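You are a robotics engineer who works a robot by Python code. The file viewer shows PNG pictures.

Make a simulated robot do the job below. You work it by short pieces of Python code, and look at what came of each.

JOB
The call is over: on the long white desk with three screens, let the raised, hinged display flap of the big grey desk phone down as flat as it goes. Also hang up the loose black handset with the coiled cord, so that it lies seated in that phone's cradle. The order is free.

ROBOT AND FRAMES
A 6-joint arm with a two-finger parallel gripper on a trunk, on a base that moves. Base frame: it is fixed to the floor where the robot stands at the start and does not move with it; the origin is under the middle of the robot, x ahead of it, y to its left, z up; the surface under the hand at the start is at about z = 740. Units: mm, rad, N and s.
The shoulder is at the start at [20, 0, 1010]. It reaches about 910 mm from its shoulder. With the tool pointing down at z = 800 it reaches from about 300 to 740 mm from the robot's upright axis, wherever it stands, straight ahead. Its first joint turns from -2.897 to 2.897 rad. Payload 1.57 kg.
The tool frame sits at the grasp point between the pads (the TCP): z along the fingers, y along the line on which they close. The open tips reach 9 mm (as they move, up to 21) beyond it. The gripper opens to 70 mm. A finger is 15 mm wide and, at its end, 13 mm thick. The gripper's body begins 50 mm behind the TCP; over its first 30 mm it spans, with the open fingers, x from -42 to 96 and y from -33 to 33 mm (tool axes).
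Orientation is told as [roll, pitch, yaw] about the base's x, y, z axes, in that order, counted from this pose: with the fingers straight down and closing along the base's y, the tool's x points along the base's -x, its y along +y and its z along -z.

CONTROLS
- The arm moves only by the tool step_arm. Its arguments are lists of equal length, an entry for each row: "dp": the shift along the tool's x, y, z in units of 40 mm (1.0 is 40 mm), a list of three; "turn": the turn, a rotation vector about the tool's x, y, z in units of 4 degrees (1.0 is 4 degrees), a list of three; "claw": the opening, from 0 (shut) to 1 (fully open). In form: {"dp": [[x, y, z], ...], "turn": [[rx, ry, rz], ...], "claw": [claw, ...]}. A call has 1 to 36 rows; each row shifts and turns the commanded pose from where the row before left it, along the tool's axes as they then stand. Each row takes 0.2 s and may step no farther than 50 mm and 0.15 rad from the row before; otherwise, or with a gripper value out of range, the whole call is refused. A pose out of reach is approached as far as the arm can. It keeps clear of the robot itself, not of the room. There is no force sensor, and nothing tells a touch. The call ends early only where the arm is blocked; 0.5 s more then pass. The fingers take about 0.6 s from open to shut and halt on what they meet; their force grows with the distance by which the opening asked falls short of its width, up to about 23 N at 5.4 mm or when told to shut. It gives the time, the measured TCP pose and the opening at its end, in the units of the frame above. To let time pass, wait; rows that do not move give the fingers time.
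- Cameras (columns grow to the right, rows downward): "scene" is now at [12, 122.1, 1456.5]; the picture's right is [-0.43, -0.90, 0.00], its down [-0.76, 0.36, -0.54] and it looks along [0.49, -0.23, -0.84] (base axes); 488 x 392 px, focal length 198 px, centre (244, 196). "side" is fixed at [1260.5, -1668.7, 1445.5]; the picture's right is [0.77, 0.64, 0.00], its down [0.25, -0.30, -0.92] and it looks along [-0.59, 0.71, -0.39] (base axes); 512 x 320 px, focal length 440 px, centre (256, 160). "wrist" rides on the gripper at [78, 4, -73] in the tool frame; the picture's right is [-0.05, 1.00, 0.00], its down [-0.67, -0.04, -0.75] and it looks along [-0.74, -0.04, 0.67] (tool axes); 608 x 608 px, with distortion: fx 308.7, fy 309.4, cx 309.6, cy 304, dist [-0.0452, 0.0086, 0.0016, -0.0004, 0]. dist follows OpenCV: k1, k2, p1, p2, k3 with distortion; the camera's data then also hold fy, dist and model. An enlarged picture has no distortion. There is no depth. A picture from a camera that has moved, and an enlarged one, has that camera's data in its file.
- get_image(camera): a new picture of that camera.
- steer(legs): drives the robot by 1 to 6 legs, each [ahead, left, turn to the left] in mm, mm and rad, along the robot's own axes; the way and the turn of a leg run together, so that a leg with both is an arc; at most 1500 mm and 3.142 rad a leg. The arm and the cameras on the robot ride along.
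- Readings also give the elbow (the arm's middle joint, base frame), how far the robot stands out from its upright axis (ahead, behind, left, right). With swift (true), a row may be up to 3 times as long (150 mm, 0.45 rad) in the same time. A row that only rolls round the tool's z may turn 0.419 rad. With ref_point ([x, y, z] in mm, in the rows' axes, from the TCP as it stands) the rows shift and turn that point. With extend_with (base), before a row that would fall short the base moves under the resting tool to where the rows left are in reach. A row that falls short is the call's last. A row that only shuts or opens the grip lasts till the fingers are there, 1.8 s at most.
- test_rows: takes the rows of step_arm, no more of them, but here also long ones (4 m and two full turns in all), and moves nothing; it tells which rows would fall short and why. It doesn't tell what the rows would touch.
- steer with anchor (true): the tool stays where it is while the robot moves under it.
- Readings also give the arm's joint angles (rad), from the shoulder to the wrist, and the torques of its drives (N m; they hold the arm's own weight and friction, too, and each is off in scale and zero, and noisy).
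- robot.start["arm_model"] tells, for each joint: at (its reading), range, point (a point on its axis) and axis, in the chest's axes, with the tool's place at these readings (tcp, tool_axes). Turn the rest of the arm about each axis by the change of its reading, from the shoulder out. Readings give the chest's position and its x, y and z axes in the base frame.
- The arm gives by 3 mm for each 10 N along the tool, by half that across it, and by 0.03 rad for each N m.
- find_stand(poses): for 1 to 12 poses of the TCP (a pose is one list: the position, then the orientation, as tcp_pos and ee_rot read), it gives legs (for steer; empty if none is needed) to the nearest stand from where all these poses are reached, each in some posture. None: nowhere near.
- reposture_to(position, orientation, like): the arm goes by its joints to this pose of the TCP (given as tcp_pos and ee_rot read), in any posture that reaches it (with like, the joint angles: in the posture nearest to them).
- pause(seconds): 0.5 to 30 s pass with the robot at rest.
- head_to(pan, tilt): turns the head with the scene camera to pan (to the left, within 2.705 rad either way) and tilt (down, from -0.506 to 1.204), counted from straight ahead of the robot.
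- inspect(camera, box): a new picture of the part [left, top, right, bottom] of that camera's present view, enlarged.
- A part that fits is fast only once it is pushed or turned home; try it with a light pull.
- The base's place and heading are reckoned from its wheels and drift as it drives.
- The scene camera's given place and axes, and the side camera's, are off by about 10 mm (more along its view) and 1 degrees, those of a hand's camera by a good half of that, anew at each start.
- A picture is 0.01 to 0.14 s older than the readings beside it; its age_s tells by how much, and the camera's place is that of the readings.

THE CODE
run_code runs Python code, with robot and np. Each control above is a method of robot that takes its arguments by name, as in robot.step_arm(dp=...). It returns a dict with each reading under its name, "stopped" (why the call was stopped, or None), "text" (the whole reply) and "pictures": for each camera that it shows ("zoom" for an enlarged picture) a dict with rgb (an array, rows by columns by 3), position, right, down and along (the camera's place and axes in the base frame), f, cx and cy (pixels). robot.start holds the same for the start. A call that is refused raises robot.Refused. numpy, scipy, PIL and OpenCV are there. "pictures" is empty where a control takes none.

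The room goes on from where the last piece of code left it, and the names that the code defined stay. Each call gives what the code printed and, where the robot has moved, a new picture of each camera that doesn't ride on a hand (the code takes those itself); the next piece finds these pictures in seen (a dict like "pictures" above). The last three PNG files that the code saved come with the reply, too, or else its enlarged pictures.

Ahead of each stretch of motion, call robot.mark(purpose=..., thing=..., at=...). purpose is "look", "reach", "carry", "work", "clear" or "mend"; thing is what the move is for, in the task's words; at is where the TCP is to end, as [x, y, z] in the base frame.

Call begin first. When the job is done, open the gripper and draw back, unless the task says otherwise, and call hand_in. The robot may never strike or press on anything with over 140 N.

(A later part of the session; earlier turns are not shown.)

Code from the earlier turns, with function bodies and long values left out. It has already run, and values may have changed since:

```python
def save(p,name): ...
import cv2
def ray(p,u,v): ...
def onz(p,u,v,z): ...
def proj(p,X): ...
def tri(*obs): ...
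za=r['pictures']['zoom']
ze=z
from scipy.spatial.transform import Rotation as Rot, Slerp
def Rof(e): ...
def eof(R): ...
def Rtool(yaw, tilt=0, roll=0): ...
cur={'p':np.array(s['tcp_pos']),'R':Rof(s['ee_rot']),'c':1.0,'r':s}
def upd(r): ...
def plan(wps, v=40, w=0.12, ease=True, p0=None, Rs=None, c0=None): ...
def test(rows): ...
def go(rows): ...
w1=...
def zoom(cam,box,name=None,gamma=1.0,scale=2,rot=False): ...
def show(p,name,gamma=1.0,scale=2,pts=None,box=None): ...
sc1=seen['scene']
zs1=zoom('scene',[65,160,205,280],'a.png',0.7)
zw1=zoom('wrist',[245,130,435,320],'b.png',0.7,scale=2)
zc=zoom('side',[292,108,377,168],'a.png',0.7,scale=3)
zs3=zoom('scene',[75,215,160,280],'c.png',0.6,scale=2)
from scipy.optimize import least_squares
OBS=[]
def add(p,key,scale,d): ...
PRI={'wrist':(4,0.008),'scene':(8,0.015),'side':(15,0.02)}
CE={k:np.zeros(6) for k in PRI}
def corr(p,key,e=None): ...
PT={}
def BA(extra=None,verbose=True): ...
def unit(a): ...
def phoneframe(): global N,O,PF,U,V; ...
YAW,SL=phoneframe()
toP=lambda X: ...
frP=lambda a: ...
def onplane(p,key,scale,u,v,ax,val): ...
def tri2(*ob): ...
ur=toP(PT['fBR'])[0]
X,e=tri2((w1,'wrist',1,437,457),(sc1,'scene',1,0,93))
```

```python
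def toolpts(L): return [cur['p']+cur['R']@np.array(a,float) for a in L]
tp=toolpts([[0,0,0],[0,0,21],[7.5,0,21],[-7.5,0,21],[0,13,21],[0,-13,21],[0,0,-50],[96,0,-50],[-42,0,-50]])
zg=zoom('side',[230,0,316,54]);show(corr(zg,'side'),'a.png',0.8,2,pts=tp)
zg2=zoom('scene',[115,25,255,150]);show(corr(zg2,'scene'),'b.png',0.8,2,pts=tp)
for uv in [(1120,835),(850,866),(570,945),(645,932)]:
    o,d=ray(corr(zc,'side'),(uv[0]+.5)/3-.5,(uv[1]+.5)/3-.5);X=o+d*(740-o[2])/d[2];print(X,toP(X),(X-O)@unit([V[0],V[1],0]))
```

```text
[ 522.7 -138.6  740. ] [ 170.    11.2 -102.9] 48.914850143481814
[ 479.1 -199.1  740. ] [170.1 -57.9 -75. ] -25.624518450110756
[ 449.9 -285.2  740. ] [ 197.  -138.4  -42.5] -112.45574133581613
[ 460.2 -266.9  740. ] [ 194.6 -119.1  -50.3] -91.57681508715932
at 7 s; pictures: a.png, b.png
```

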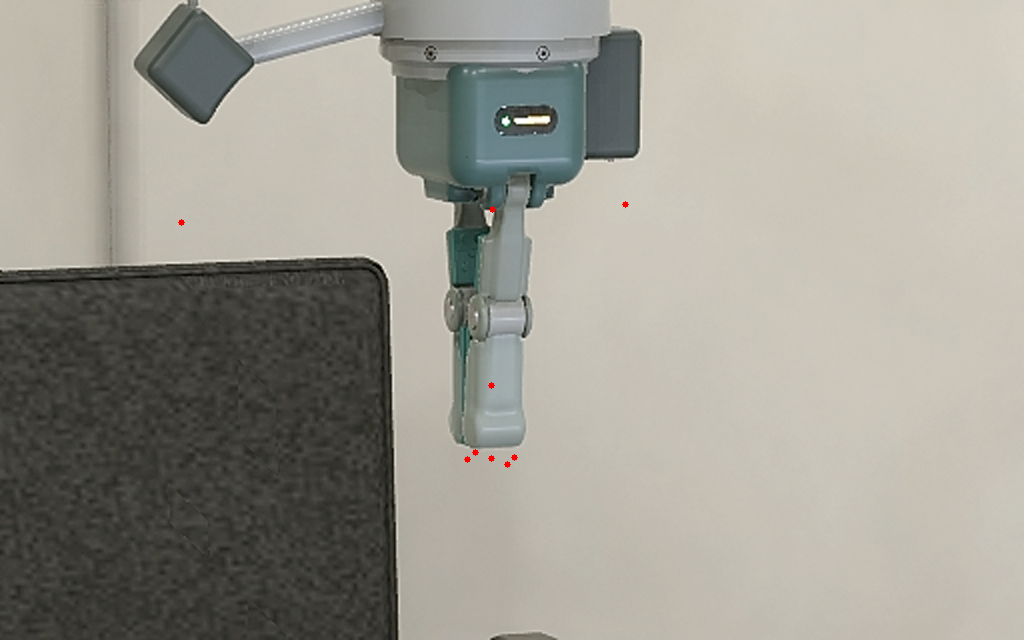

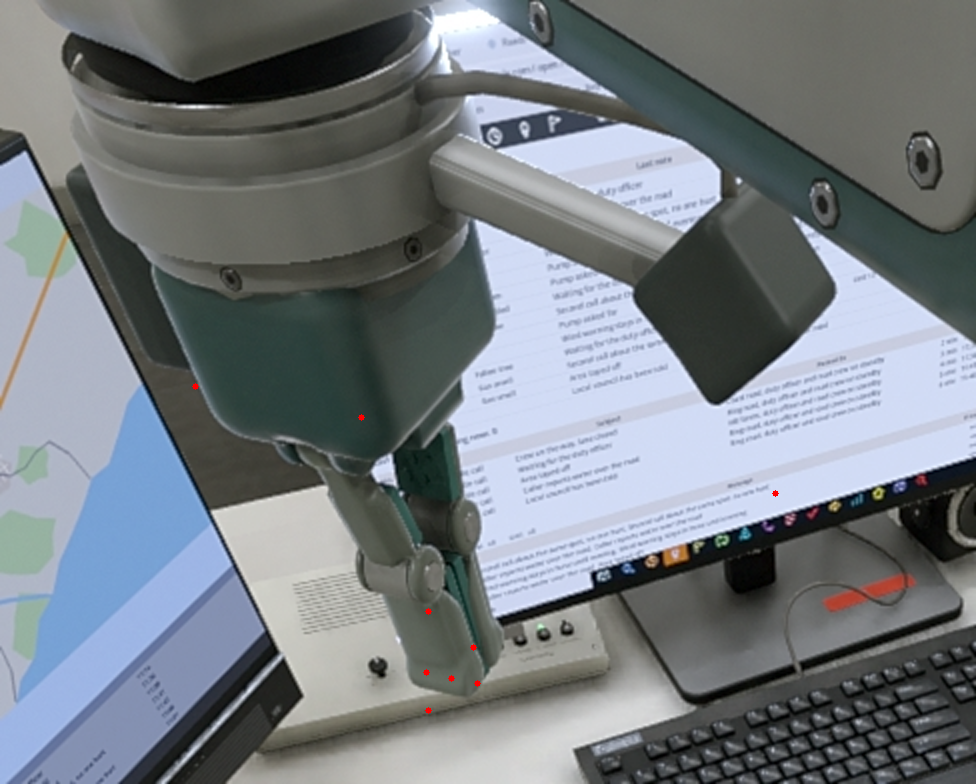

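```python
Rf=Rtool(YAW,35)
def flap_pose(ang,gap=0,s_=62,u=55,R=None):
    R=Rf if R is None else R
    a=np.radians(ang);d=np.array([0,np.cos(a),np.sin(a)]);nn=np.array([0,-np.sin(a),np.cos(a)])
    nw=PF@nn;delta=np.arccos(np.clip(-nw@R[:,2],-1,1))
    T=frP(np.array([u,0,2.2])+s_*d+nn*(gap+6*np.sin(delta)))
    return T-21*R[:,2]
pre=flap_pose(45,25)
print(pre,flap_pose(45),flap_pose(13))
rows=plan([(pre-Rf[:,2]*70+np.array([0,0,10]),Rf,0),(pre,Rf,0)],v=42)
test(rows)
robot.mark(purpose='reach',thing='display flap of the desk phone',at=pre.tolist())
r=go(rows)
w2=robot.get_image(camera='wrist')['pictures']['wrist'];show(corr(w2,'wrist'),'a.png',0.7,2,pts=[PT[k] for k in PT])
tp=toolpts([[0,0,21],[7.5,0,21],[-7.5,0,21],[0,13,21],[0,-13,21]])
zf1=zoom('side',[297,92,382,146]);show(corr(zf1,'side'),'b.png',0.7,3,pts=tp)
```

```text
[ 392.3 -122.6  918.6] [ 405.8 -104.   908.8] [423.1 -80.1 886.1]
12 rows: every row is in reach
t 9.4 tcp [390.3, -120.1, 918.5] rot [-0.001, -0.609, 0.945] w 0.0 stopped None
 q [-0.672, 0.452, 0.0, 1.962, 0.396, 0.127, -0.461] tau [0.97, -17.74, -0.61, -7.1, 0.1, -1.04, -0.11] base [1.2, -560.7, 0.188] elbow [153.8, -413.1, 1320.0]
at 9 s; pictures: scene, side, a.png, b.png
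```

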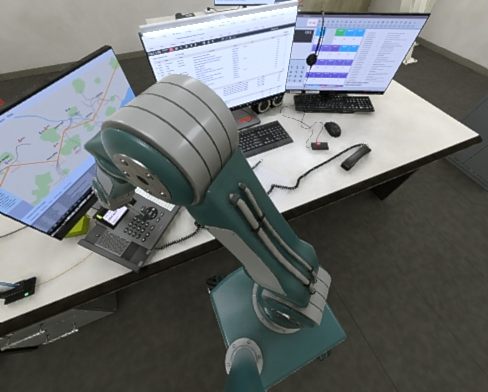

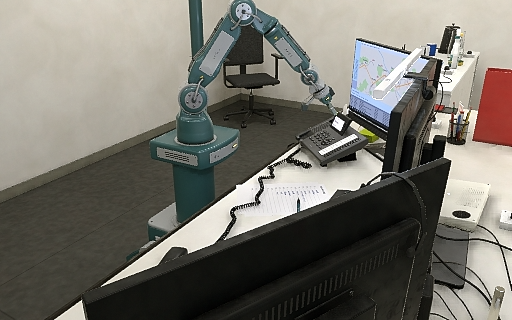

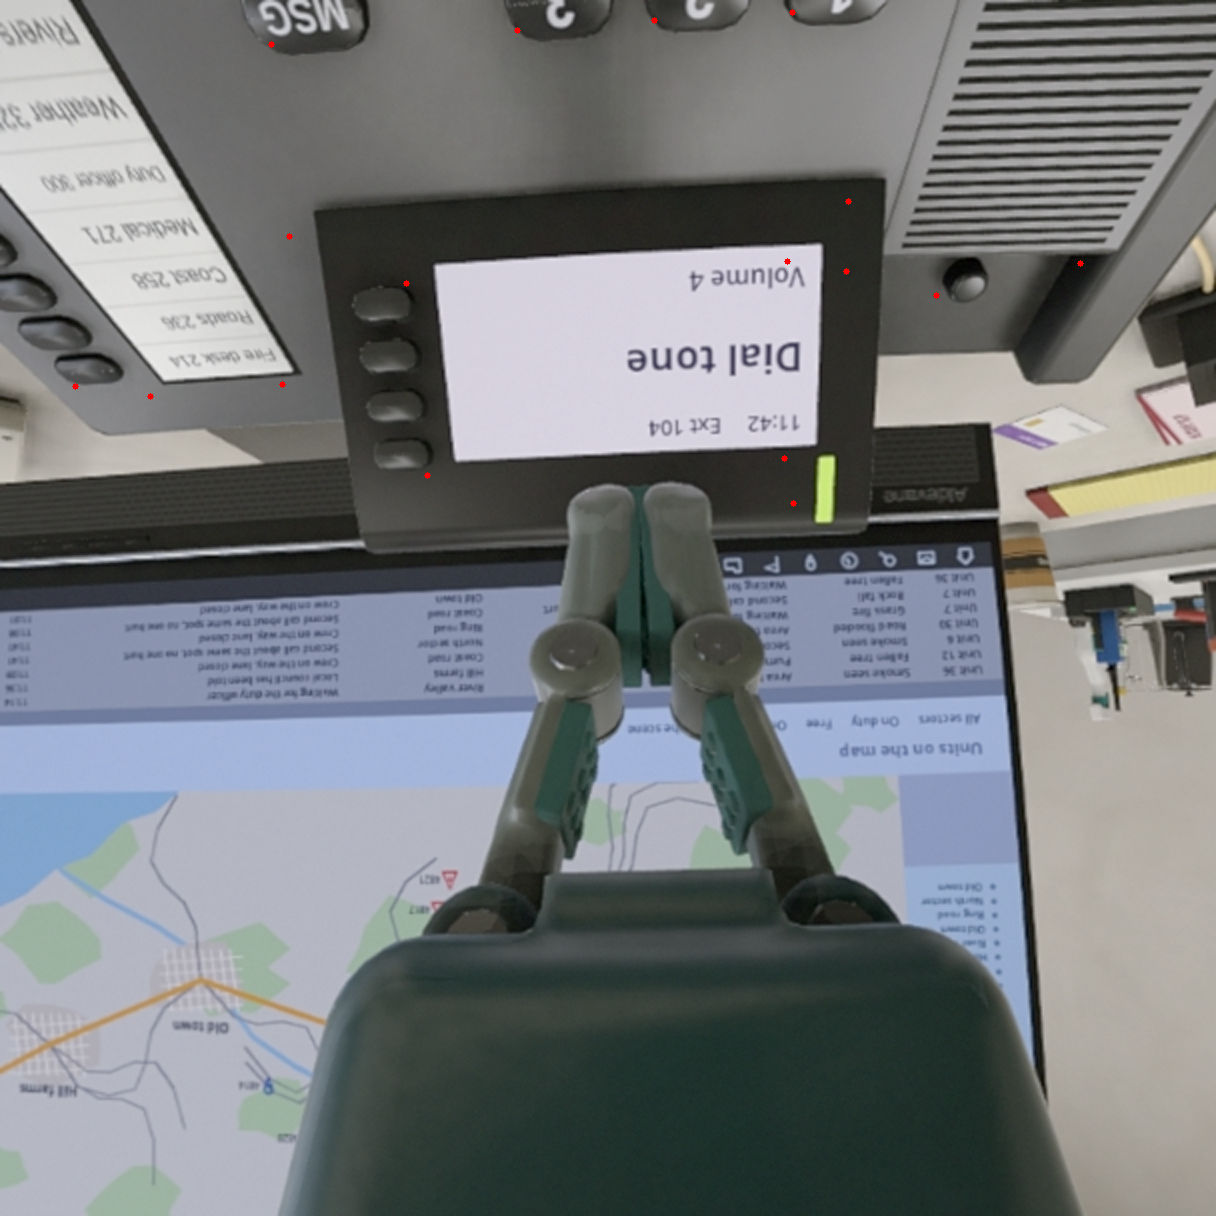

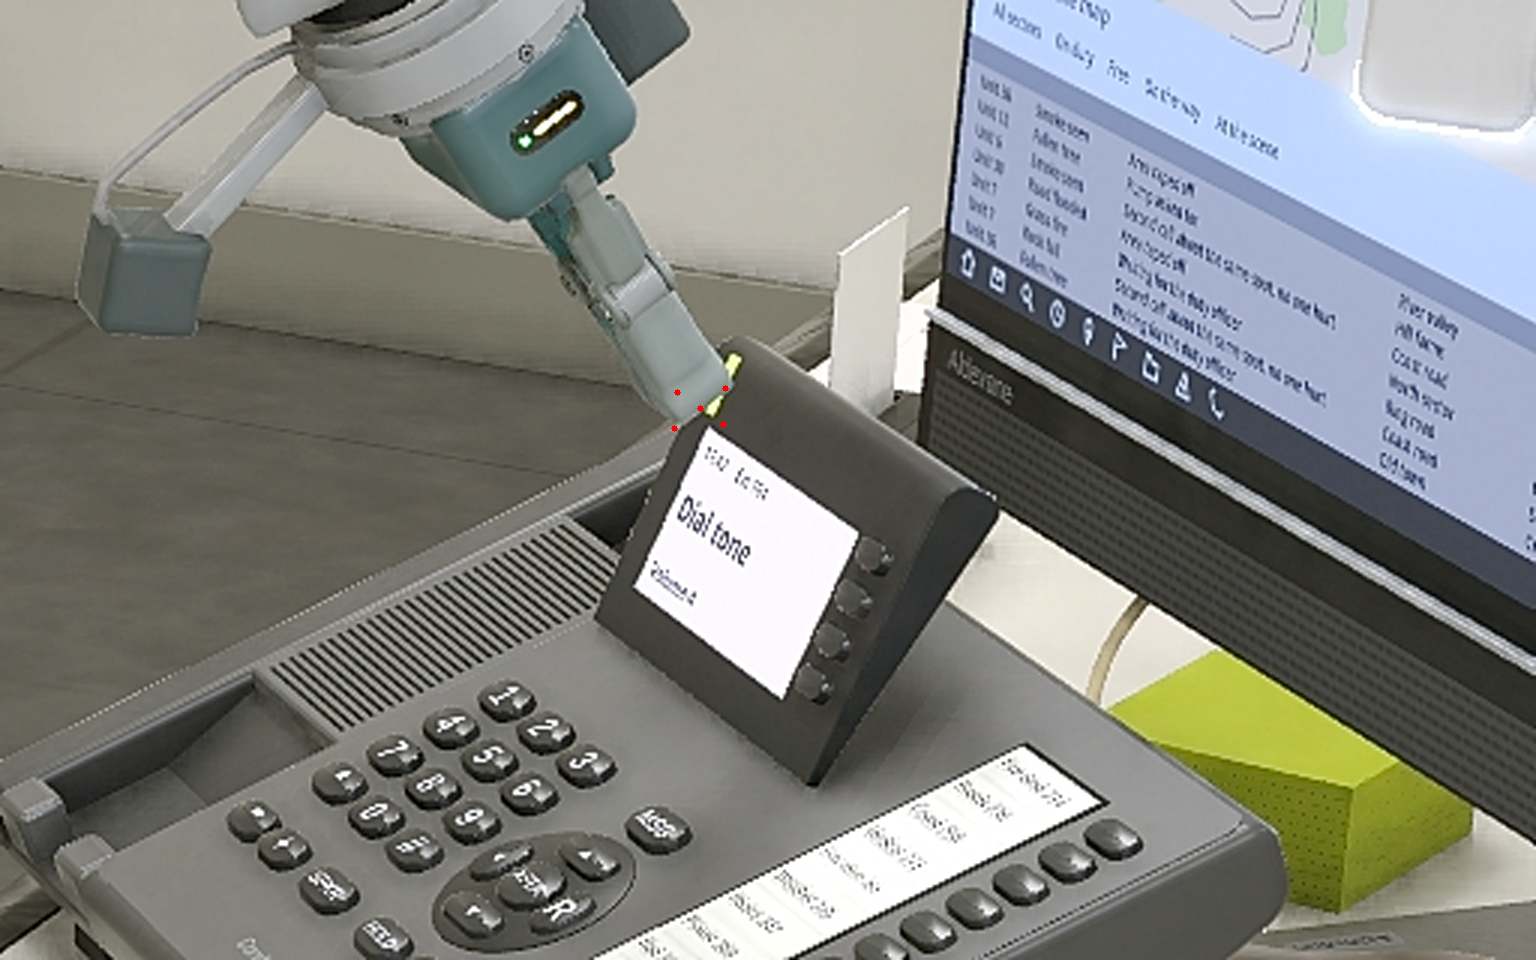

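```python
add(w2,'wrist',2,{'dBL':(822,244),'dBR':(435,265),'dTR':(455,461),'dTL':(816,444),'led':(825,489),'fBL':(885,179),'fBR':(315,211),'hook':(966,276),'lBL':(294,373),'lBR':(164,382),'lk14':(87,366),'gTL':(1121,252),'msg':(305,16)})
T2=(cur['p'].copy(),cur['R'].copy())
def extra(X,E):
    q=corr(w2,'wrist',E['wrist']);res=[]
    for uv in[(641,495),(644,680)]:
        o,d=ray(q,(uv[0]+.5)/2-.5,(uv[1]+.5)/2-.5);o=T2[1].T@(o-T2[0]);d=T2[1].T@d
        res.append((o+d*(7.5-o[0])/d[0])[1]/0.4)
    return np.array(res)
BA(extra)
YAW,SL=phoneframe();print(YAW,SL,O)
for n in ['fBL','fBR','dBL','dTL','dTR','led','hook','gTL','gBL','gBR','gTR']: print(n,toP(PT[n]))
q=corr(w2,'wrist')
for uv in[(641,486),(644,684)]:
    o,d=ray(q,(uv[0]+.5)/2-.5,(uv[1]+.5)/2-.5);o=T2[1].T@(o-T2[0]);d=T2[1].T@d
    print(o+d*(7.5-o[0])/d[0],o+d*(5-o[0])/d[0])
show(corr(zf1,'side'),'b.png',0.7,3,pts=tp,box=[150,60,350,200])
sc2=seen['scene']
zh2=zoom('scene',[318,125,385,185],'a.png',0.6)
zh3=zoom('scene',[255,105,395,215],'c.png',0.7)
```

```text
rms 0.40226894274015185 []
wrist [-6.1 -0.5  2.4] [ 0.2  0.8 -0.2]
scene [3.  0.8 2.5] [-0.3 -0.4 -0.9]
side [16.   1.1 -3. ] [-0.2 -0.6  0.1]
u [0.8163, -0.5777, 0.0006] v [0.536, 0.756, 0.3758] yaw 54.71158565075209 54.660011572619844 slope 22.071227311335367
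54.68579861168597 22.071227311335367 [353.  -78.8 827.7]
fBL [-0.  -0.3  1.7]
fBR [123.1   0.3   0.4]
dBL [13.   7.9 10.5]
dTL [13.  37.7 40.2]
dTR [97.2 37.9 40.4]
led [10.5 45.3 47.4]
hook [-35.6  32.6 -13.8]
gTL [-63.4  18.9  -1.9]
gBL [-62.8 -69.1  -1.9]
gBR [ -5.  -69.4   1.3]
gTR [-5.4 18.5 -1.9]
[ 7.5  0.6 22.4] [ 5.   0.6 25.7]
[  7.5  -0.4 -22.4] [  5.   -0.4 -20.6]
at 9 s; pictures: b.png, a.png, c.png
```

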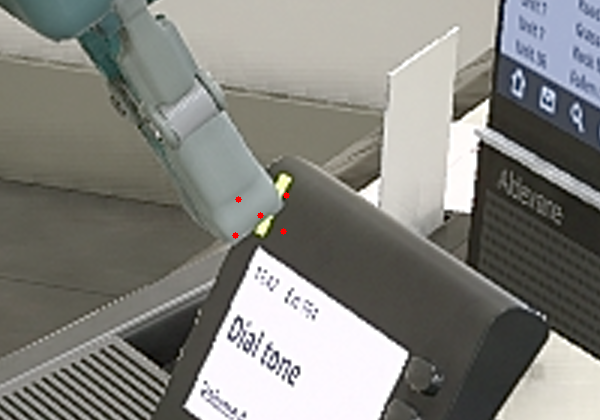

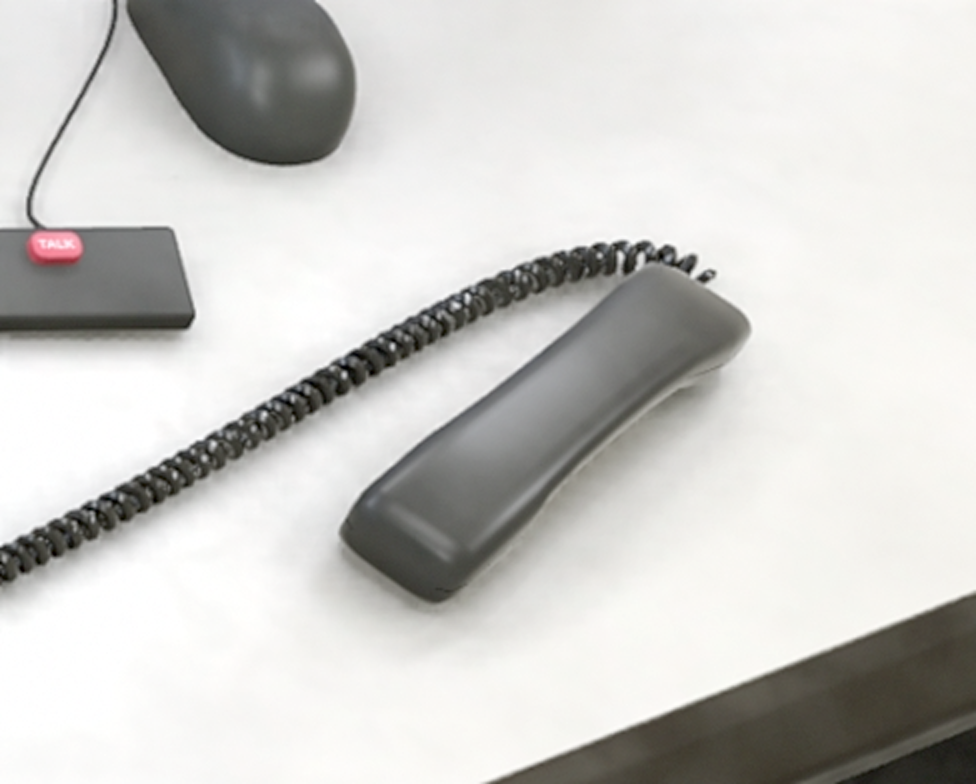

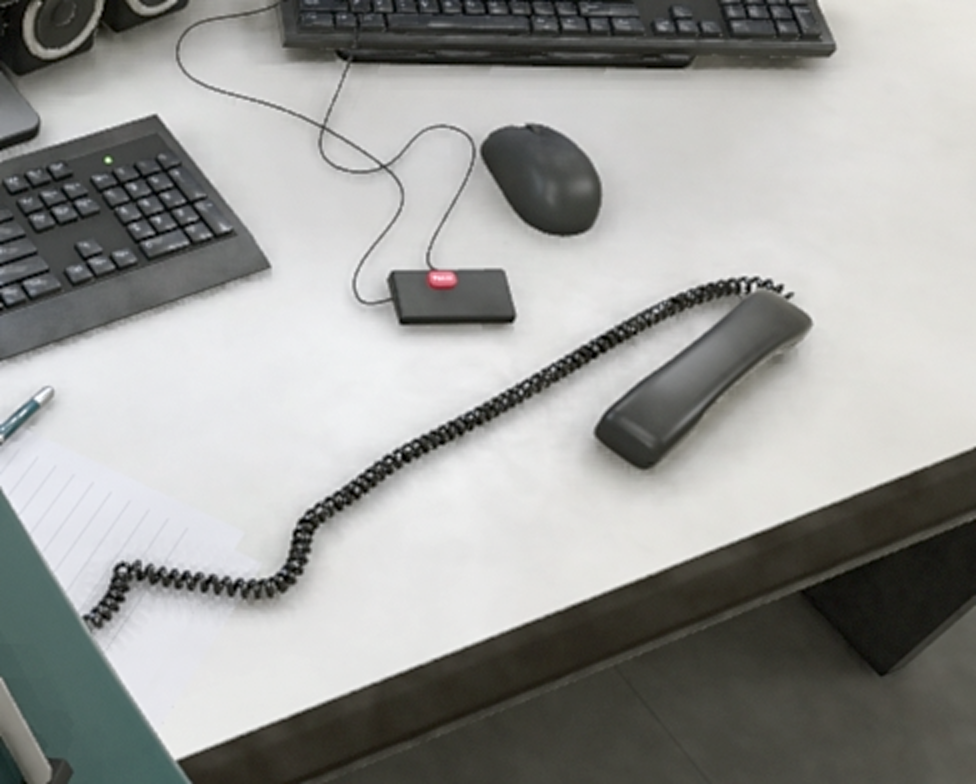

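```python
Rf=Rtool(YAW,35)
def flap_pose(ang,gap=0,s_=61.5,u=57,R=None):
    R=Rf if R is None else R
    a=np.radians(ang);d=np.array([0,np.cos(a),np.sin(a)]);nn=np.array([0,-np.sin(a),np.cos(a)])
    nw=PF@nn;delta=np.arccos(np.clip(-nw@R[:,2],-1,1))
    T=frP(np.array([u,0,1.5])+s_*d+nn*(gap+6*np.sin(delta)))
    return T-21*R[:,2]
def quad(p,seed,thr=25):
    g=p['rgb'].astype(np.float32).mean(2);u,v=[int(round(a)) for a in seed]
    val=np.percentile(g[max(v-6,0):v+7,max(u-6,0):u+7],85)
    m=(g>val*0.62).astype(np.uint8)
    m=cv2.morphologyEx(m,cv2.MORPH_CLOSE,np.ones((3,3),np.uint8))
    cs,_=cv2.findContours(m,cv2.RETR_EXTERNAL,cv2.CHAIN_APPROX_NONE)
    c=[c for c in cs if cv2.pointPolygonTest(c,(u,v),False)>=0][0]
    return cv2.approxPolyDP(c,3,True)[:,0]
def flapmodel(ang):
    a=np.radians(ang-45);M=np.array([[1,0,0],[0,np.cos(a),-np.sin(a)],[0,np.sin(a),np.cos(a)]]);h=np.array([0,0,1.])
    return [frP(h+M@(toP(PT[k])-h)) for k in('dBL','dBR','dTR','dTL','dBL')],frP(h+M@(toP(PT['led'])-h))
rows=plan([(flap_pose(45,3),Rf,0)]+[(flap_pose(a),Rf,0) for a in(41,35,29,23,17)],v=6.5,ease=True)
print(len(rows['dp']))
robot.mark(purpose='work',thing='display flap of the desk phone',at=flap_pose(13).tolist())
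r=go(rows);print(flap_pose(17))
def flaplook(ang):
    w=robot.get_image(camera='wrist')['pictures']['wrist'];fm,led=flapmodel(ang)
    show(corr(w,'wrist'),'a.png',0.7,2,pts=[np.array(fm),led,PT['hook'],PT['lBL'],PT['lBR'],PT['gTL']],box=[0,0,608,400])
    z=zoom('side',[297,100,382,154]);show(corr(z,'side'),'b.png',0.7,3,pts=[np.array(fm),led,PT['lFR'],PT['lBL'],PT['lBR'],PT['gBL']])
    return w,z
w3,zf2=flaplook(17)
```

```text
10
t 11.8 tcp [421.5, -84.9, 885.9] rot [0.006, -0.615, 0.952] w 0.0 stopped None
 q [-0.668, 0.611, 0.0, 1.803, 0.48, 0.127, -0.553] tau [0.48, -18.87, -1.2, -7.27, -0.05, -0.84, -0.04] base [1.2, -560.7, 0.188] elbow [183.3, -377.3, 1282.9]
[419.6 -83.3 885.4]
at 12 s; pictures: scene, side, a.png, b.png
```

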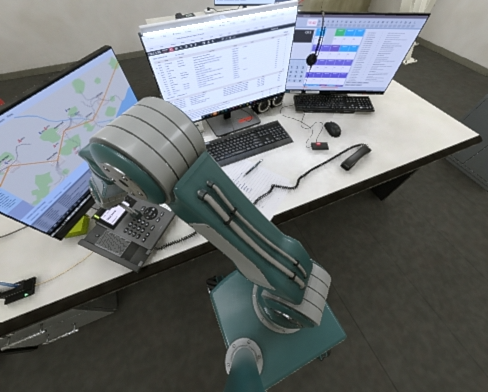

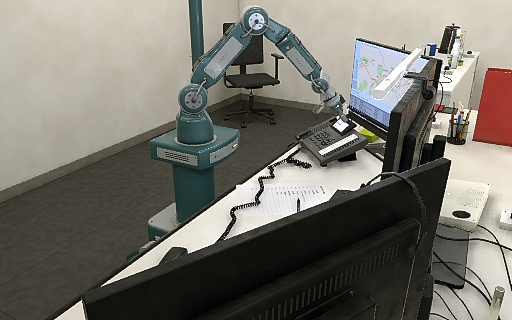

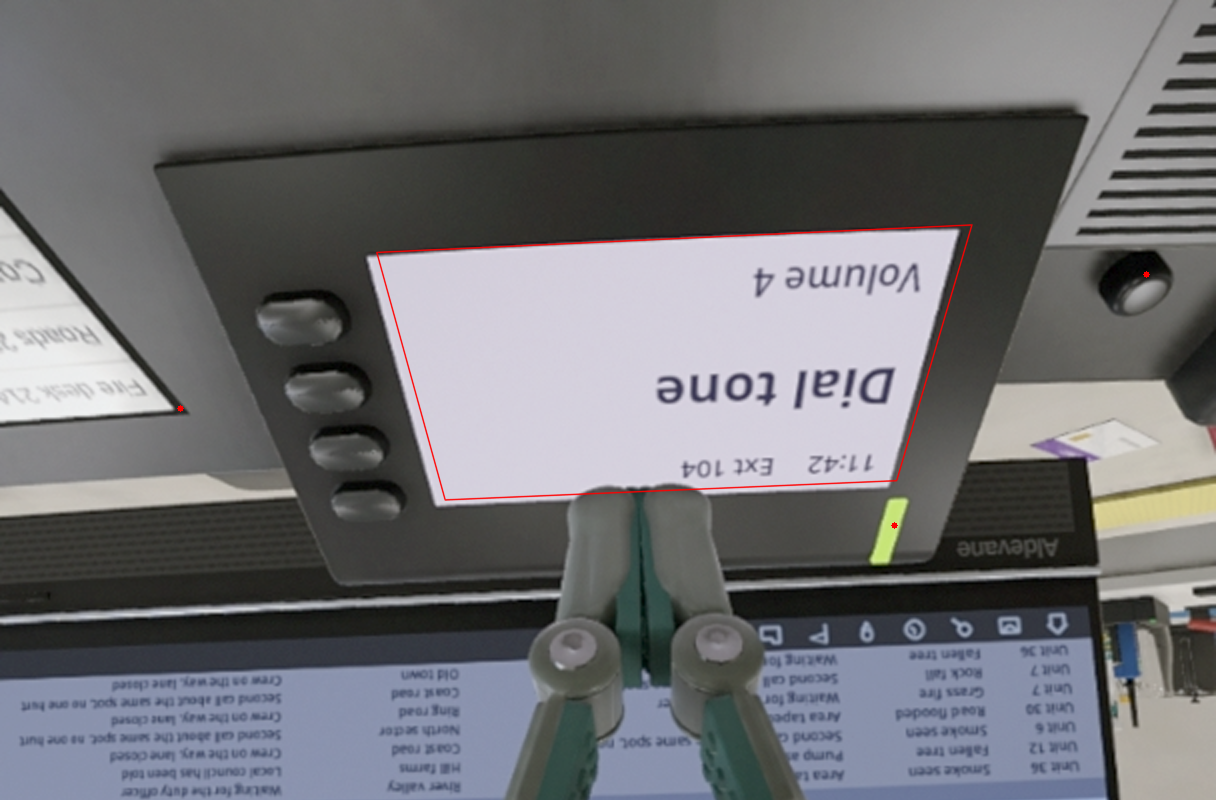

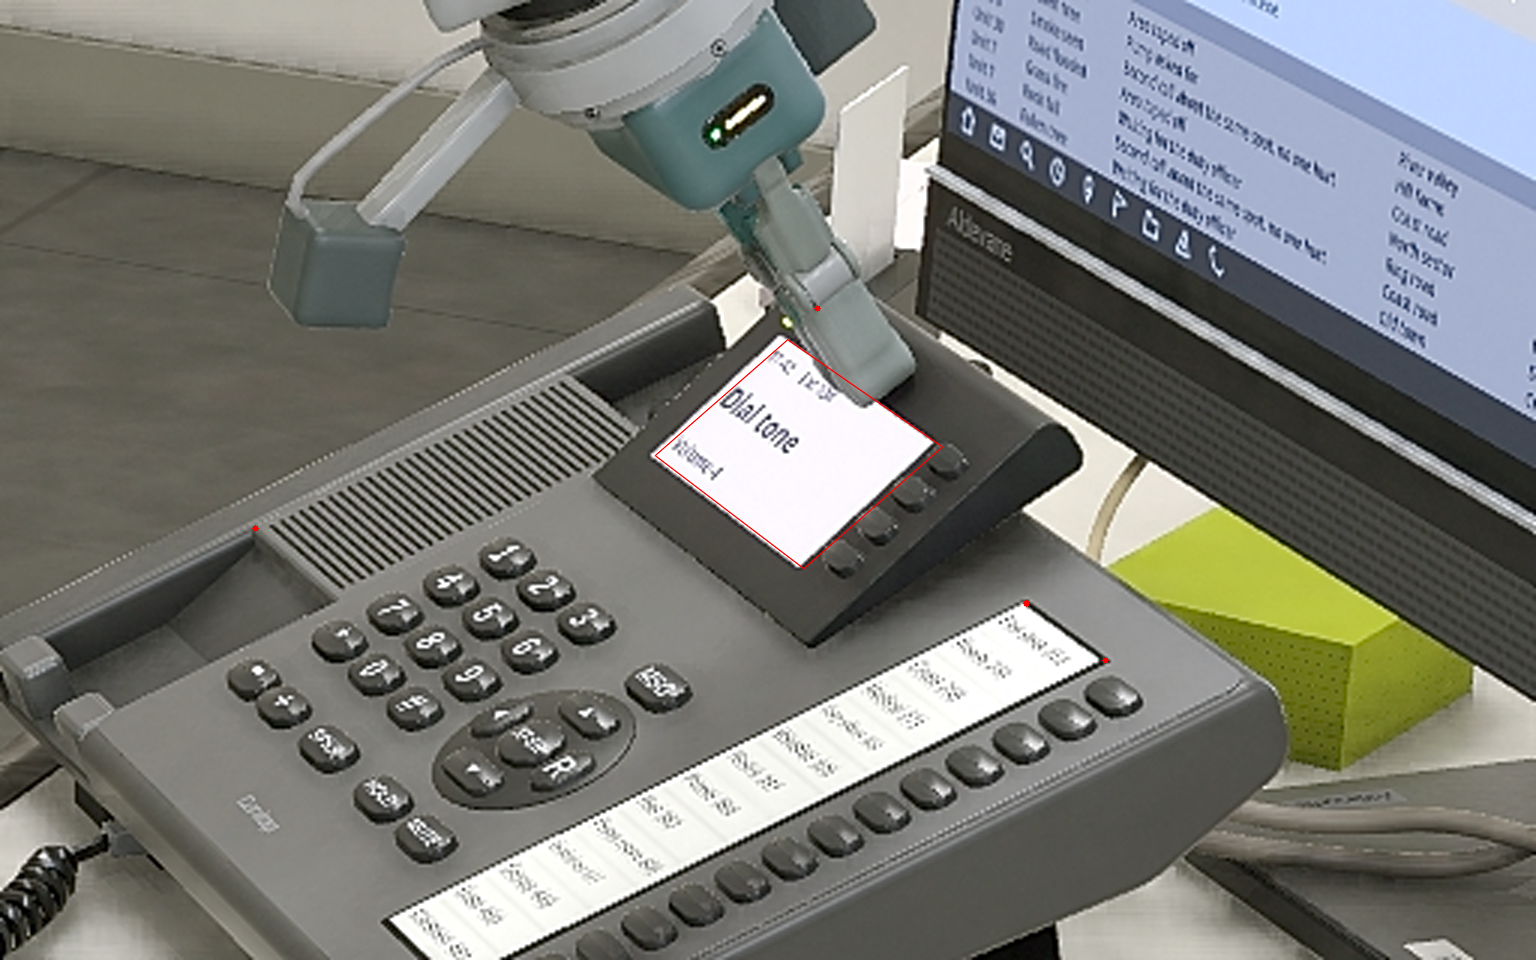

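```python
def cornerfit(z,uv3):
    g=z['rgb'].astype(np.float32).mean(2)
    c=np.array([[[(uv3[0]+.5)/3-.5,(uv3[1]+.5)/3-.5]]],np.float32)
    cv2.cornerSubPix(g,c,(4,4),(-1,-1),(3,40,0.001));return c[0,0]
def flapang(z,guess):
    q=corr(z,'side');g=z['rgb'].astype(np.float32).mean(2)
    # brightness-weighted place of the display's right top corner
    uv=proj(q,flapmodel(guess)[0][2]);c=cornerfit(z,(uv+.5)*3-.5-np.array([4,0]))
    A=np.arange(-5,50,0.1);e=[np.linalg.norm(proj(q,flapmodel(a)[0][2])-c) for a in A]
    return A[np.argmin(e)].round(1),np.round(min(e),1),c
def phonecheck(z):
    q=corr(z,'side');return [(cornerfit(z,(proj(q,PT[k])+.5)*3-.5)-proj(q,PT[k])).round(2).tolist() for k in('lBL','lBR','lFL')]
print(flapang(zf1,45),flapang(zf2,18),phonecheck(zf2))
rows=plan([(flap_pose(13,s_=62.5,u=59),Rf,0),(flap_pose(9,s_=62.5,u=59),Rf,0)],v=3,ease=False)
robot.mark(purpose='work',thing='display flap of the desk phone',at=flap_pose(9,s_=62.5,u=59).tolist())
r=go(rows);print(flap_pose(9,s_=62.5,u=59))
w4,zf3=flaplook(10.5);print(flapang(zf3,11),phonecheck(zf3))
```

```text
(np.float64(45.6), np.float64(0.7), array([285.9, 177.6], dtype=float32)) (np.float64(19.8), np.float64(1.3), array([310.6, 146.9], dtype=float32)) [[-1.11, 0.0], [-1.38, -0.04], [-0.29, -0.25]]
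t 12.8 tcp [424.2, -82.1, 879.4] rot [-0.008, -0.611, 0.959] w 0.0 stopped None
 q [-0.674, 0.63, 0.0, 1.785, 0.391, 0.126, -0.466] tau [0.38, -15.8, -0.16, -6.77, -0.03, -0.97, 0.0] base [10.0, -561.3, 0.189] elbow [184.9, -371.4, 1277.6]
[424.6 -79.7 878.9]
(np.float64(13.6), np.float64(1.4), array([314.9, 152.5], dtype=float32)) [[-0.92, -0.06], [-1.35, -0.06], [-0.29, -0.25]]
at 13 s; pictures: scene, side, a.png, b.png
```

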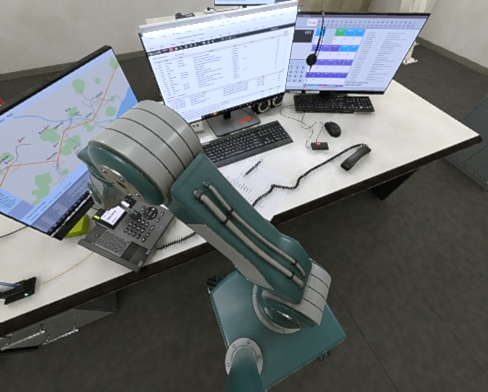

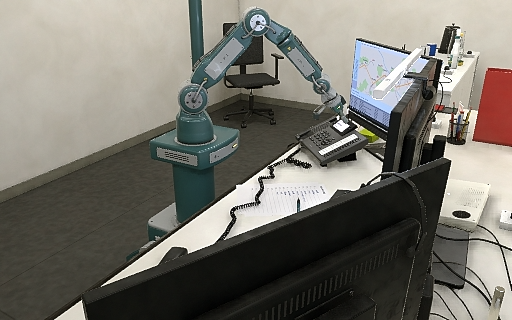

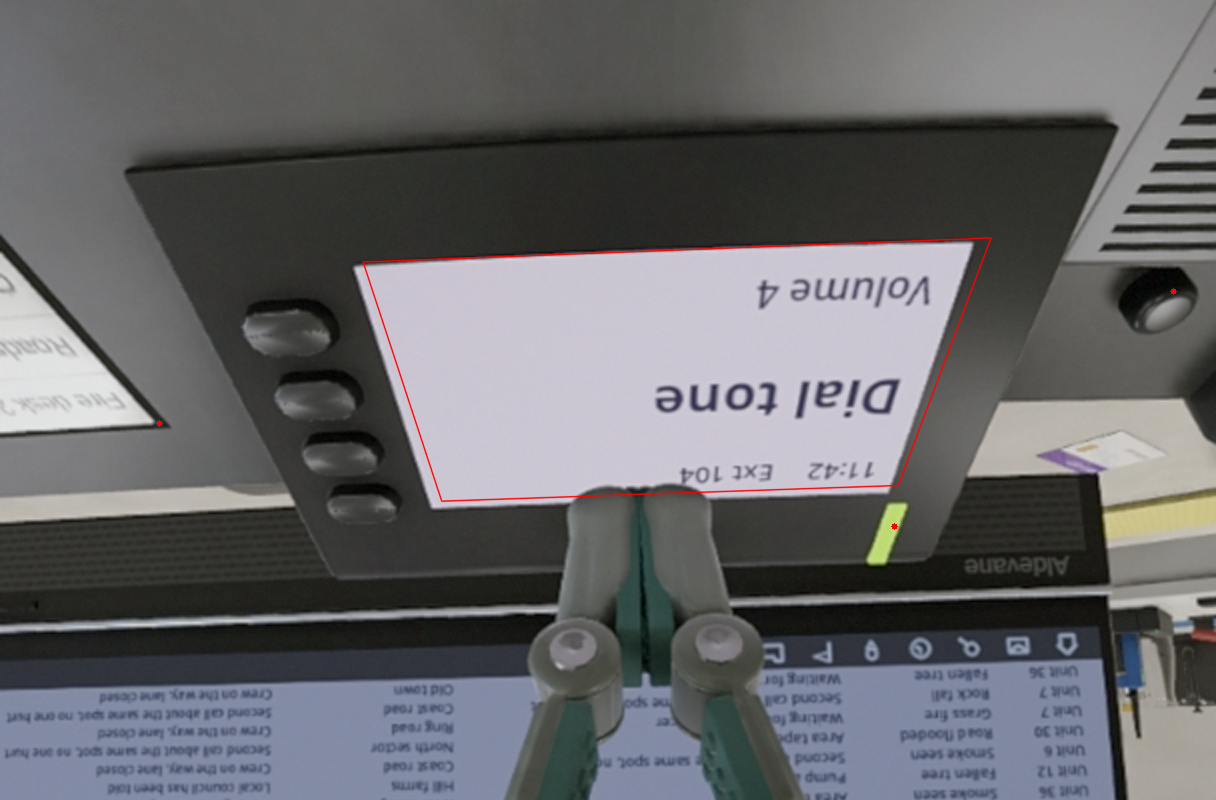

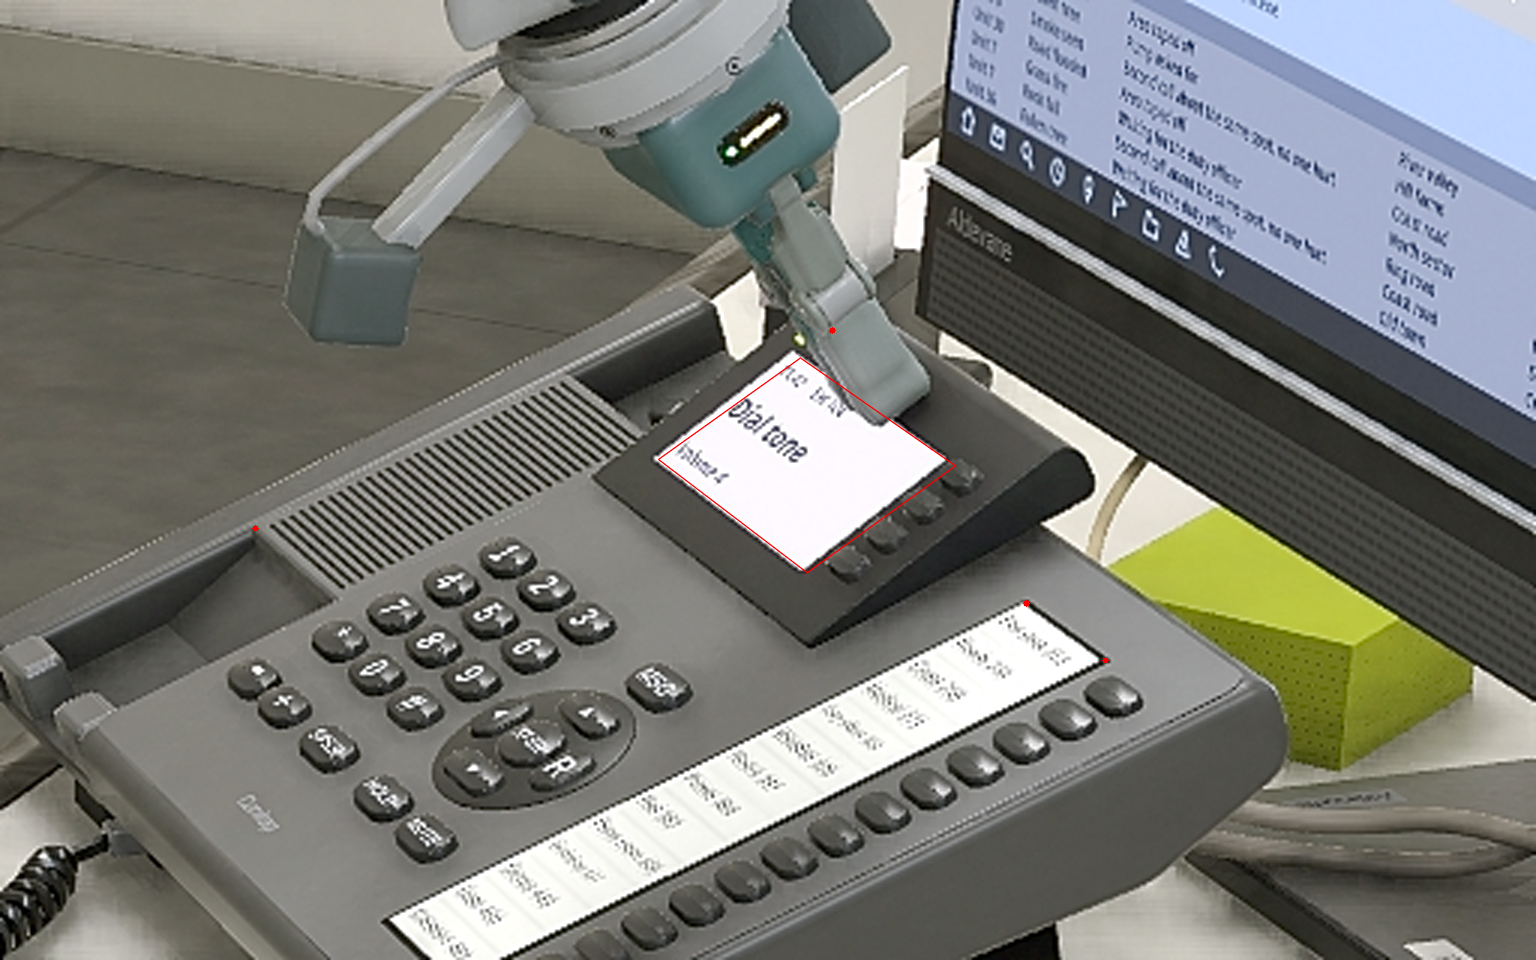

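```python
print(cur['r']['chest position'],seen['scene']['position'],sc2['position'])
nn=PF@np.array([0,-np.sin(np.radians(12)),np.cos(np.radians(12))])
tgt=cur['p']-3*nn
robot.mark(purpose='work',thing='display flap of the desk phone',at=tgt.tolist())
r=go(plan([(tgt,cur['R'],0)],v=2,ease=False));print(tgt)
w5,zf4=flaplook(12);print(flapang(zf4,11),phonecheck(zf4))
zz=zoom('side',[330,112,372,138],'c.png',0.5,2)
```

```text
[9.1, -561.4, 1008.8] [  -3.5 -440.7 1456.5] [  -3.4 -440.  1456.4]
t 13.5 tcp [425.0, -80.4, 879.5] rot [-0.007, -0.612, 0.96] w 0.0 stopped None
 q [-0.674, 0.635, 0.0, 1.778, 0.382, 0.126, -0.456] tau [0.56, -13.23, -0.54, -4.71, -0.09, -0.46, -0.05] base [10.0, -561.3, 0.189] elbow [186.9, -374.8, 1280.0]
[425.2 -80.7 876.9]
(np.float64(12.9), np.float64(0.1), array([316.6, 152.4], dtype=float32)) [[0.74, -0.02], [0.57, -0.02], [0.3, -2.84]]
at 13 s; pictures: scene, side, a.png, b.png, c.png
```

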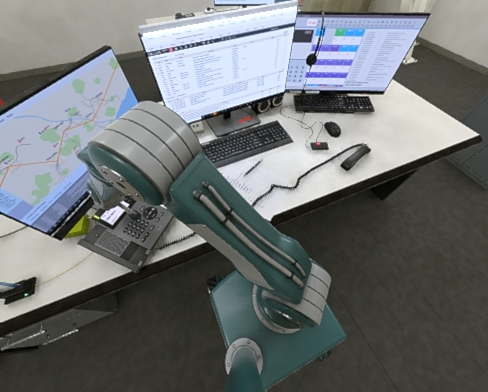

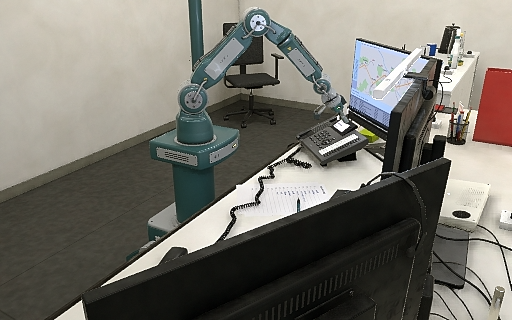

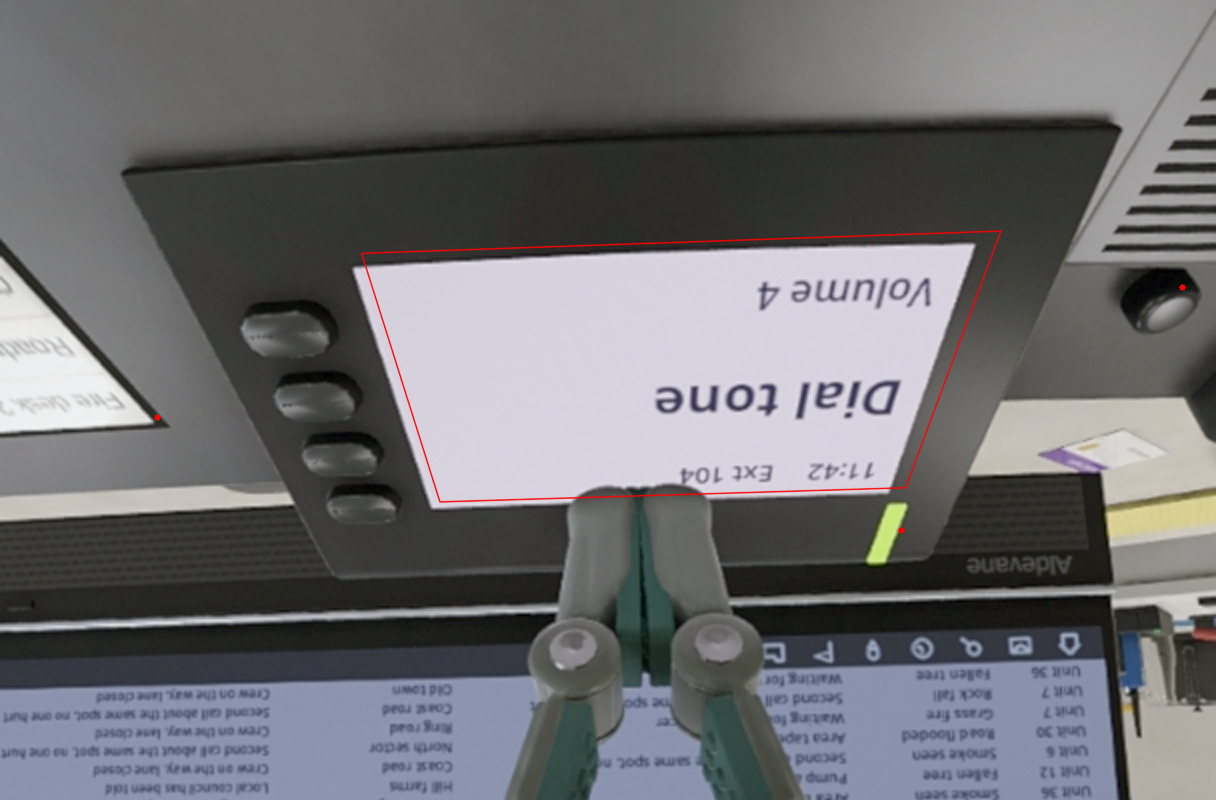

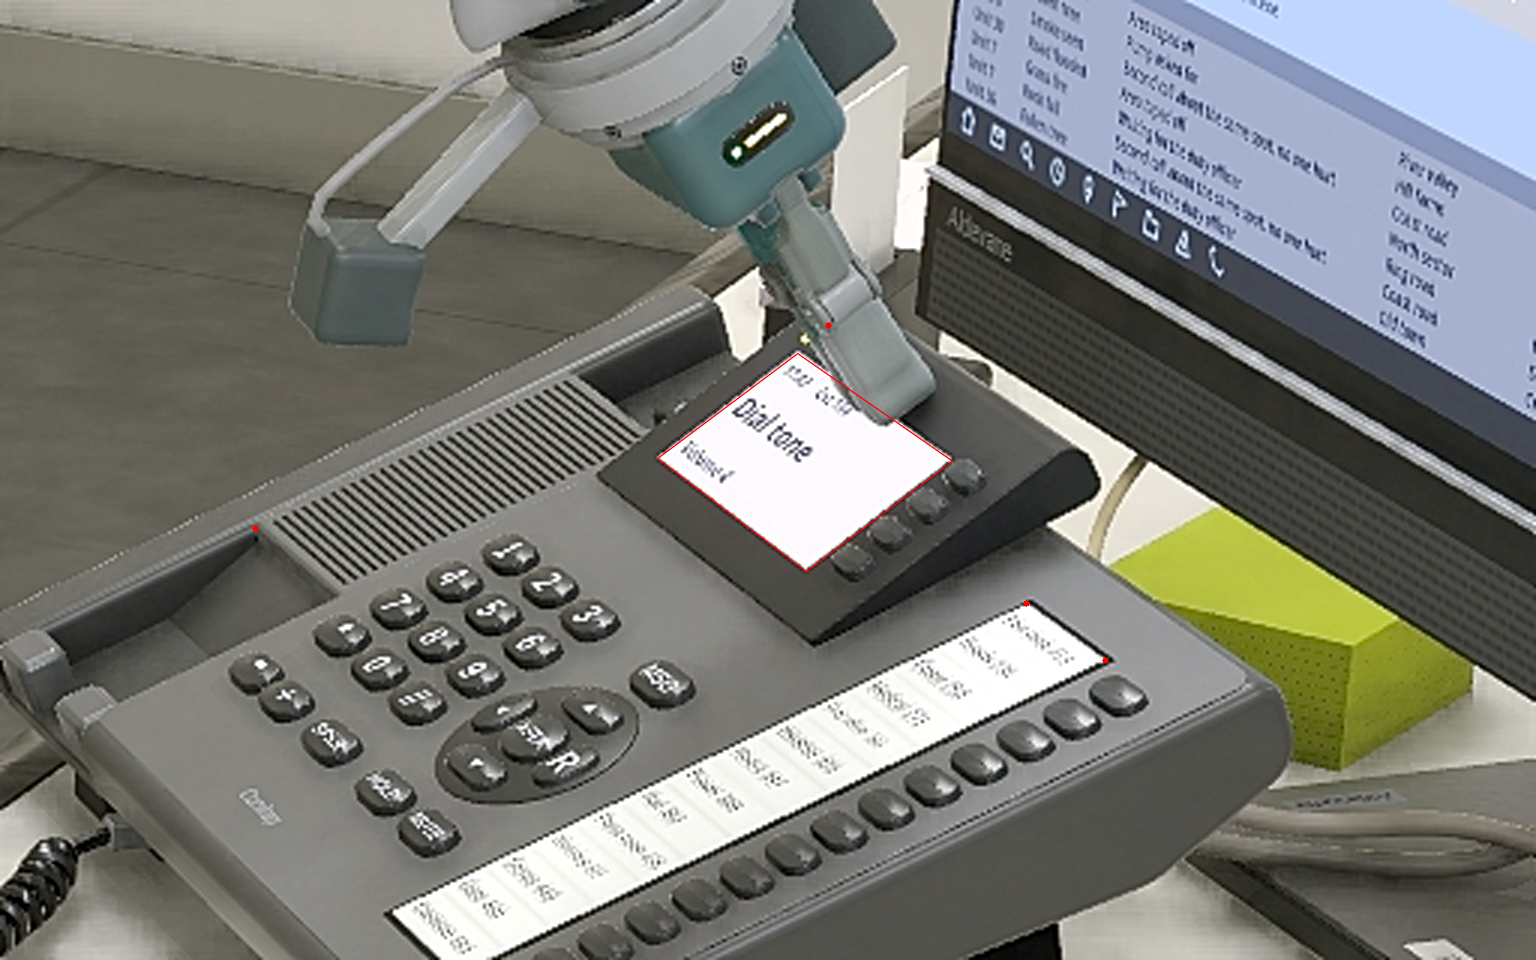

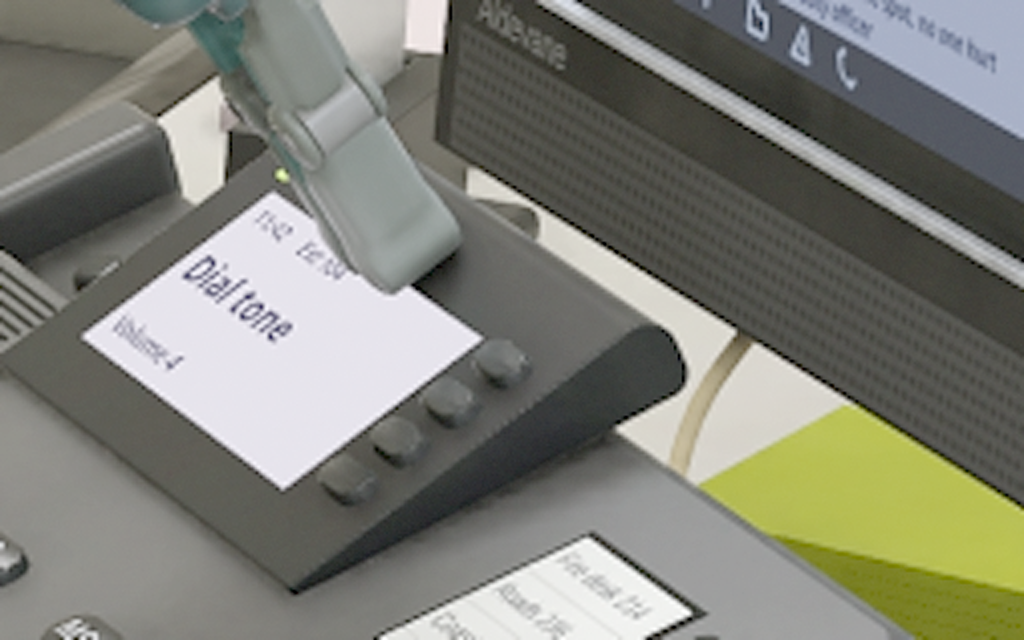

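```python
def onz2(p,key,scale,u,v,z):
    o,d=ray(corr(p,key),(u+0.5)/scale-0.5,(v+0.5)/scale-0.5);return o+d*(z-o[2])/d[2]
ZD=737
for n,uv,z in[('earL',(340,535),12),('earR',(437,600),8),('earTopL',(385,492),36),('earTopR',(465,558),36),('mouthL',(655,265),25),('mouthR',(751,322),22),('waistL',(535,355),38),('waistR',(625,440),25),('cord',(708,275),12)]:
    print(n,onz2(zh2,'scene',2,*uv,ZD+z))
print(tri2((zh2,'scene',2,425,525),(ze,'side',2,455,292)))
print('talk',onz2(zh3,'scene',2,455,300,750),'mouse',onz2(zh3,'scene',2,545,185,755))
print('edge',onz2(zh3,'scene',2,178,762,ZD),onz2(zh3,'scene',2,975,448,ZD),onz2(zs1,'scene',2,975,527,ZD),onz2(zs1,'scene',2,330,783,ZD))
print('leg',onz2(zh3,'scene',2,885,672,0))
print('pen',onz2(sc1,'scene',1,262,160,ZD),onz2(sc1,'scene',1,242,178,ZD))
print('paper',[onz2(sc1,'scene',1,*uv,ZD) for uv in[(212,183),(243,156),(291,190),(270,221)]])
print('cord',[onz2(sc1,'scene',1,*uv,ZD+5).round() for uv in[(158,249),(199,229),(195,207),(222,229),(236,210),(247,215),(273,186),(296,187),(300,177),(338,155)]])
```

```text
earL [  494.3 -1028.3   749. ]
earR [  461.6 -1050.5   745. ]
earTopL [  491.9 -1033.4   773. ]
earTopR [  458.  -1045.4   773. ]
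mouthL [  581.4 -1200.5   762. ]
mouthR [  548.4 -1222.4   759. ]
waistL [  538.5 -1117.9   775. ]
waistR [  503.  -1140.4   762. ]
cord [  582.8 -1231.8   749. ]
(array([  477.6, -1040.9,   770.1]), [1.4, 1.4])
talk [ 632.1 -991.   750. ] mouse [  727.  -1108.1   755. ]
edge [ 327.4 -677.9  737. ] [  432.1 -1285.5   737. ] [ 277.3 -380.5  737. ] [217.2 -37.3 737. ]
leg [  586.8 -1813.8     0. ]
pen [ 623.1 -685.8  737. ] [ 537.8 -566.2  737. ]
paper [array([ 541. , -428.9,  737. ]), array([ 669.9, -601.8,  737. ]), array([ 424.2, -760.6,  737. ]), array([ 302.5, -626.1,  737. ])]
cord [array([ 287., -194.,  742.]), array([ 331., -348.,  742.]), array([ 432., -343.,  742.]), array([ 310., -434.,  742.]), array([ 379., -504.,  742.]), array([ 347., -543.,  742.]), array([ 460., -689.,  742.]), array([ 431., -785.,  742.]), array([ 479., -824.,  742.]), array([  565., -1058.,   742.])]
at 13 s; pictures: none, as the robot has not moved
```

```python
def cat(*R): return {k:sum([r[k] for r in R],[]) for k in('dp','turn','claw')}
HY=116.4;Hc=np.array([524,-1128,765.]);Hd=np.array([np.cos(np.radians(HY)),np.sin(np.radians(HY)),0])
hover=Hc-50*Hd+[0,0,135]
shift=np.array([50,-200,0.]);h=0.189
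leg=[float(shift[0]*np.cos(h)+shift[1]*np.sin(h)),float(-shift[0]*np.sin(h)+shift[1]*np.cos(h)),0.0]
p1=cur['p']+8*nn;p2=p1+45*nn
ra=plan([(p1,cur['R'],0)],v=4,ease=False)
rb=plan([(p2,cur['R'],0)],v=23,ease=False,p0=p1)
rc=plan([([400,-250,975],Rtool(62,24),0.3),([450,-600,975],Rtool(88,8),1),(hover-shift,Rtool(HY,0),1)],v=47,p0=p2)
test(cat(ra,rb,rc))
cr=frP([-34,-33,25]);print(cr,leg)
robot.mark(purpose='clear',thing='display flap of the desk phone',at=p2.tolist())
r=go(cat(ra,rb))
zf5=zoom('side',[297,100,382,154]);fm,led=flapmodel(13);show(corr(zf5,'side'),'b.png',0.7,3,pts=[np.array(fm),led,PT['lFR'],PT['lBL'],PT['lBR'],PT['gBL']])
print(flapang(zf5,13),phonecheck(zf5))
w6=robot.get_image(camera='wrist')['pictures']['wrist'];show(corr(w6,'wrist'),'a.png',0.7,2,pts=[np.array(fm),led,PT['hook'],PT['lBL'],PT['lBR'],PT['gTL']],box=[0,0,608,400])
```

```text
25 rows: every row is in reach
[302.1 -91.7 838.4] [11.534270853812473, -205.8323604195193, 0.0]
t 15.6 tcp [406.0, -103.1, 920.6] rot [-0.008, -0.608, 0.958] w 0.0 stopped None
 q [-0.67, 0.496, 0.0, 1.88, 0.305, 0.166, -0.38] tau [1.08, -17.39, -0.54, -7.53, -0.01, -0.93, -0.04] base [10.0, -561.2, 0.189] elbow [161.2, -402.0, 1307.4]
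(np.float64(13.6), np.float64(1.5), array([314.8, 152.6], dtype=float32)) [[-0.96, -0.05], [-1.37, -0.04], [-0.31, -0.24]]
at 16 s; pictures: scene, side, b.png, a.png
```

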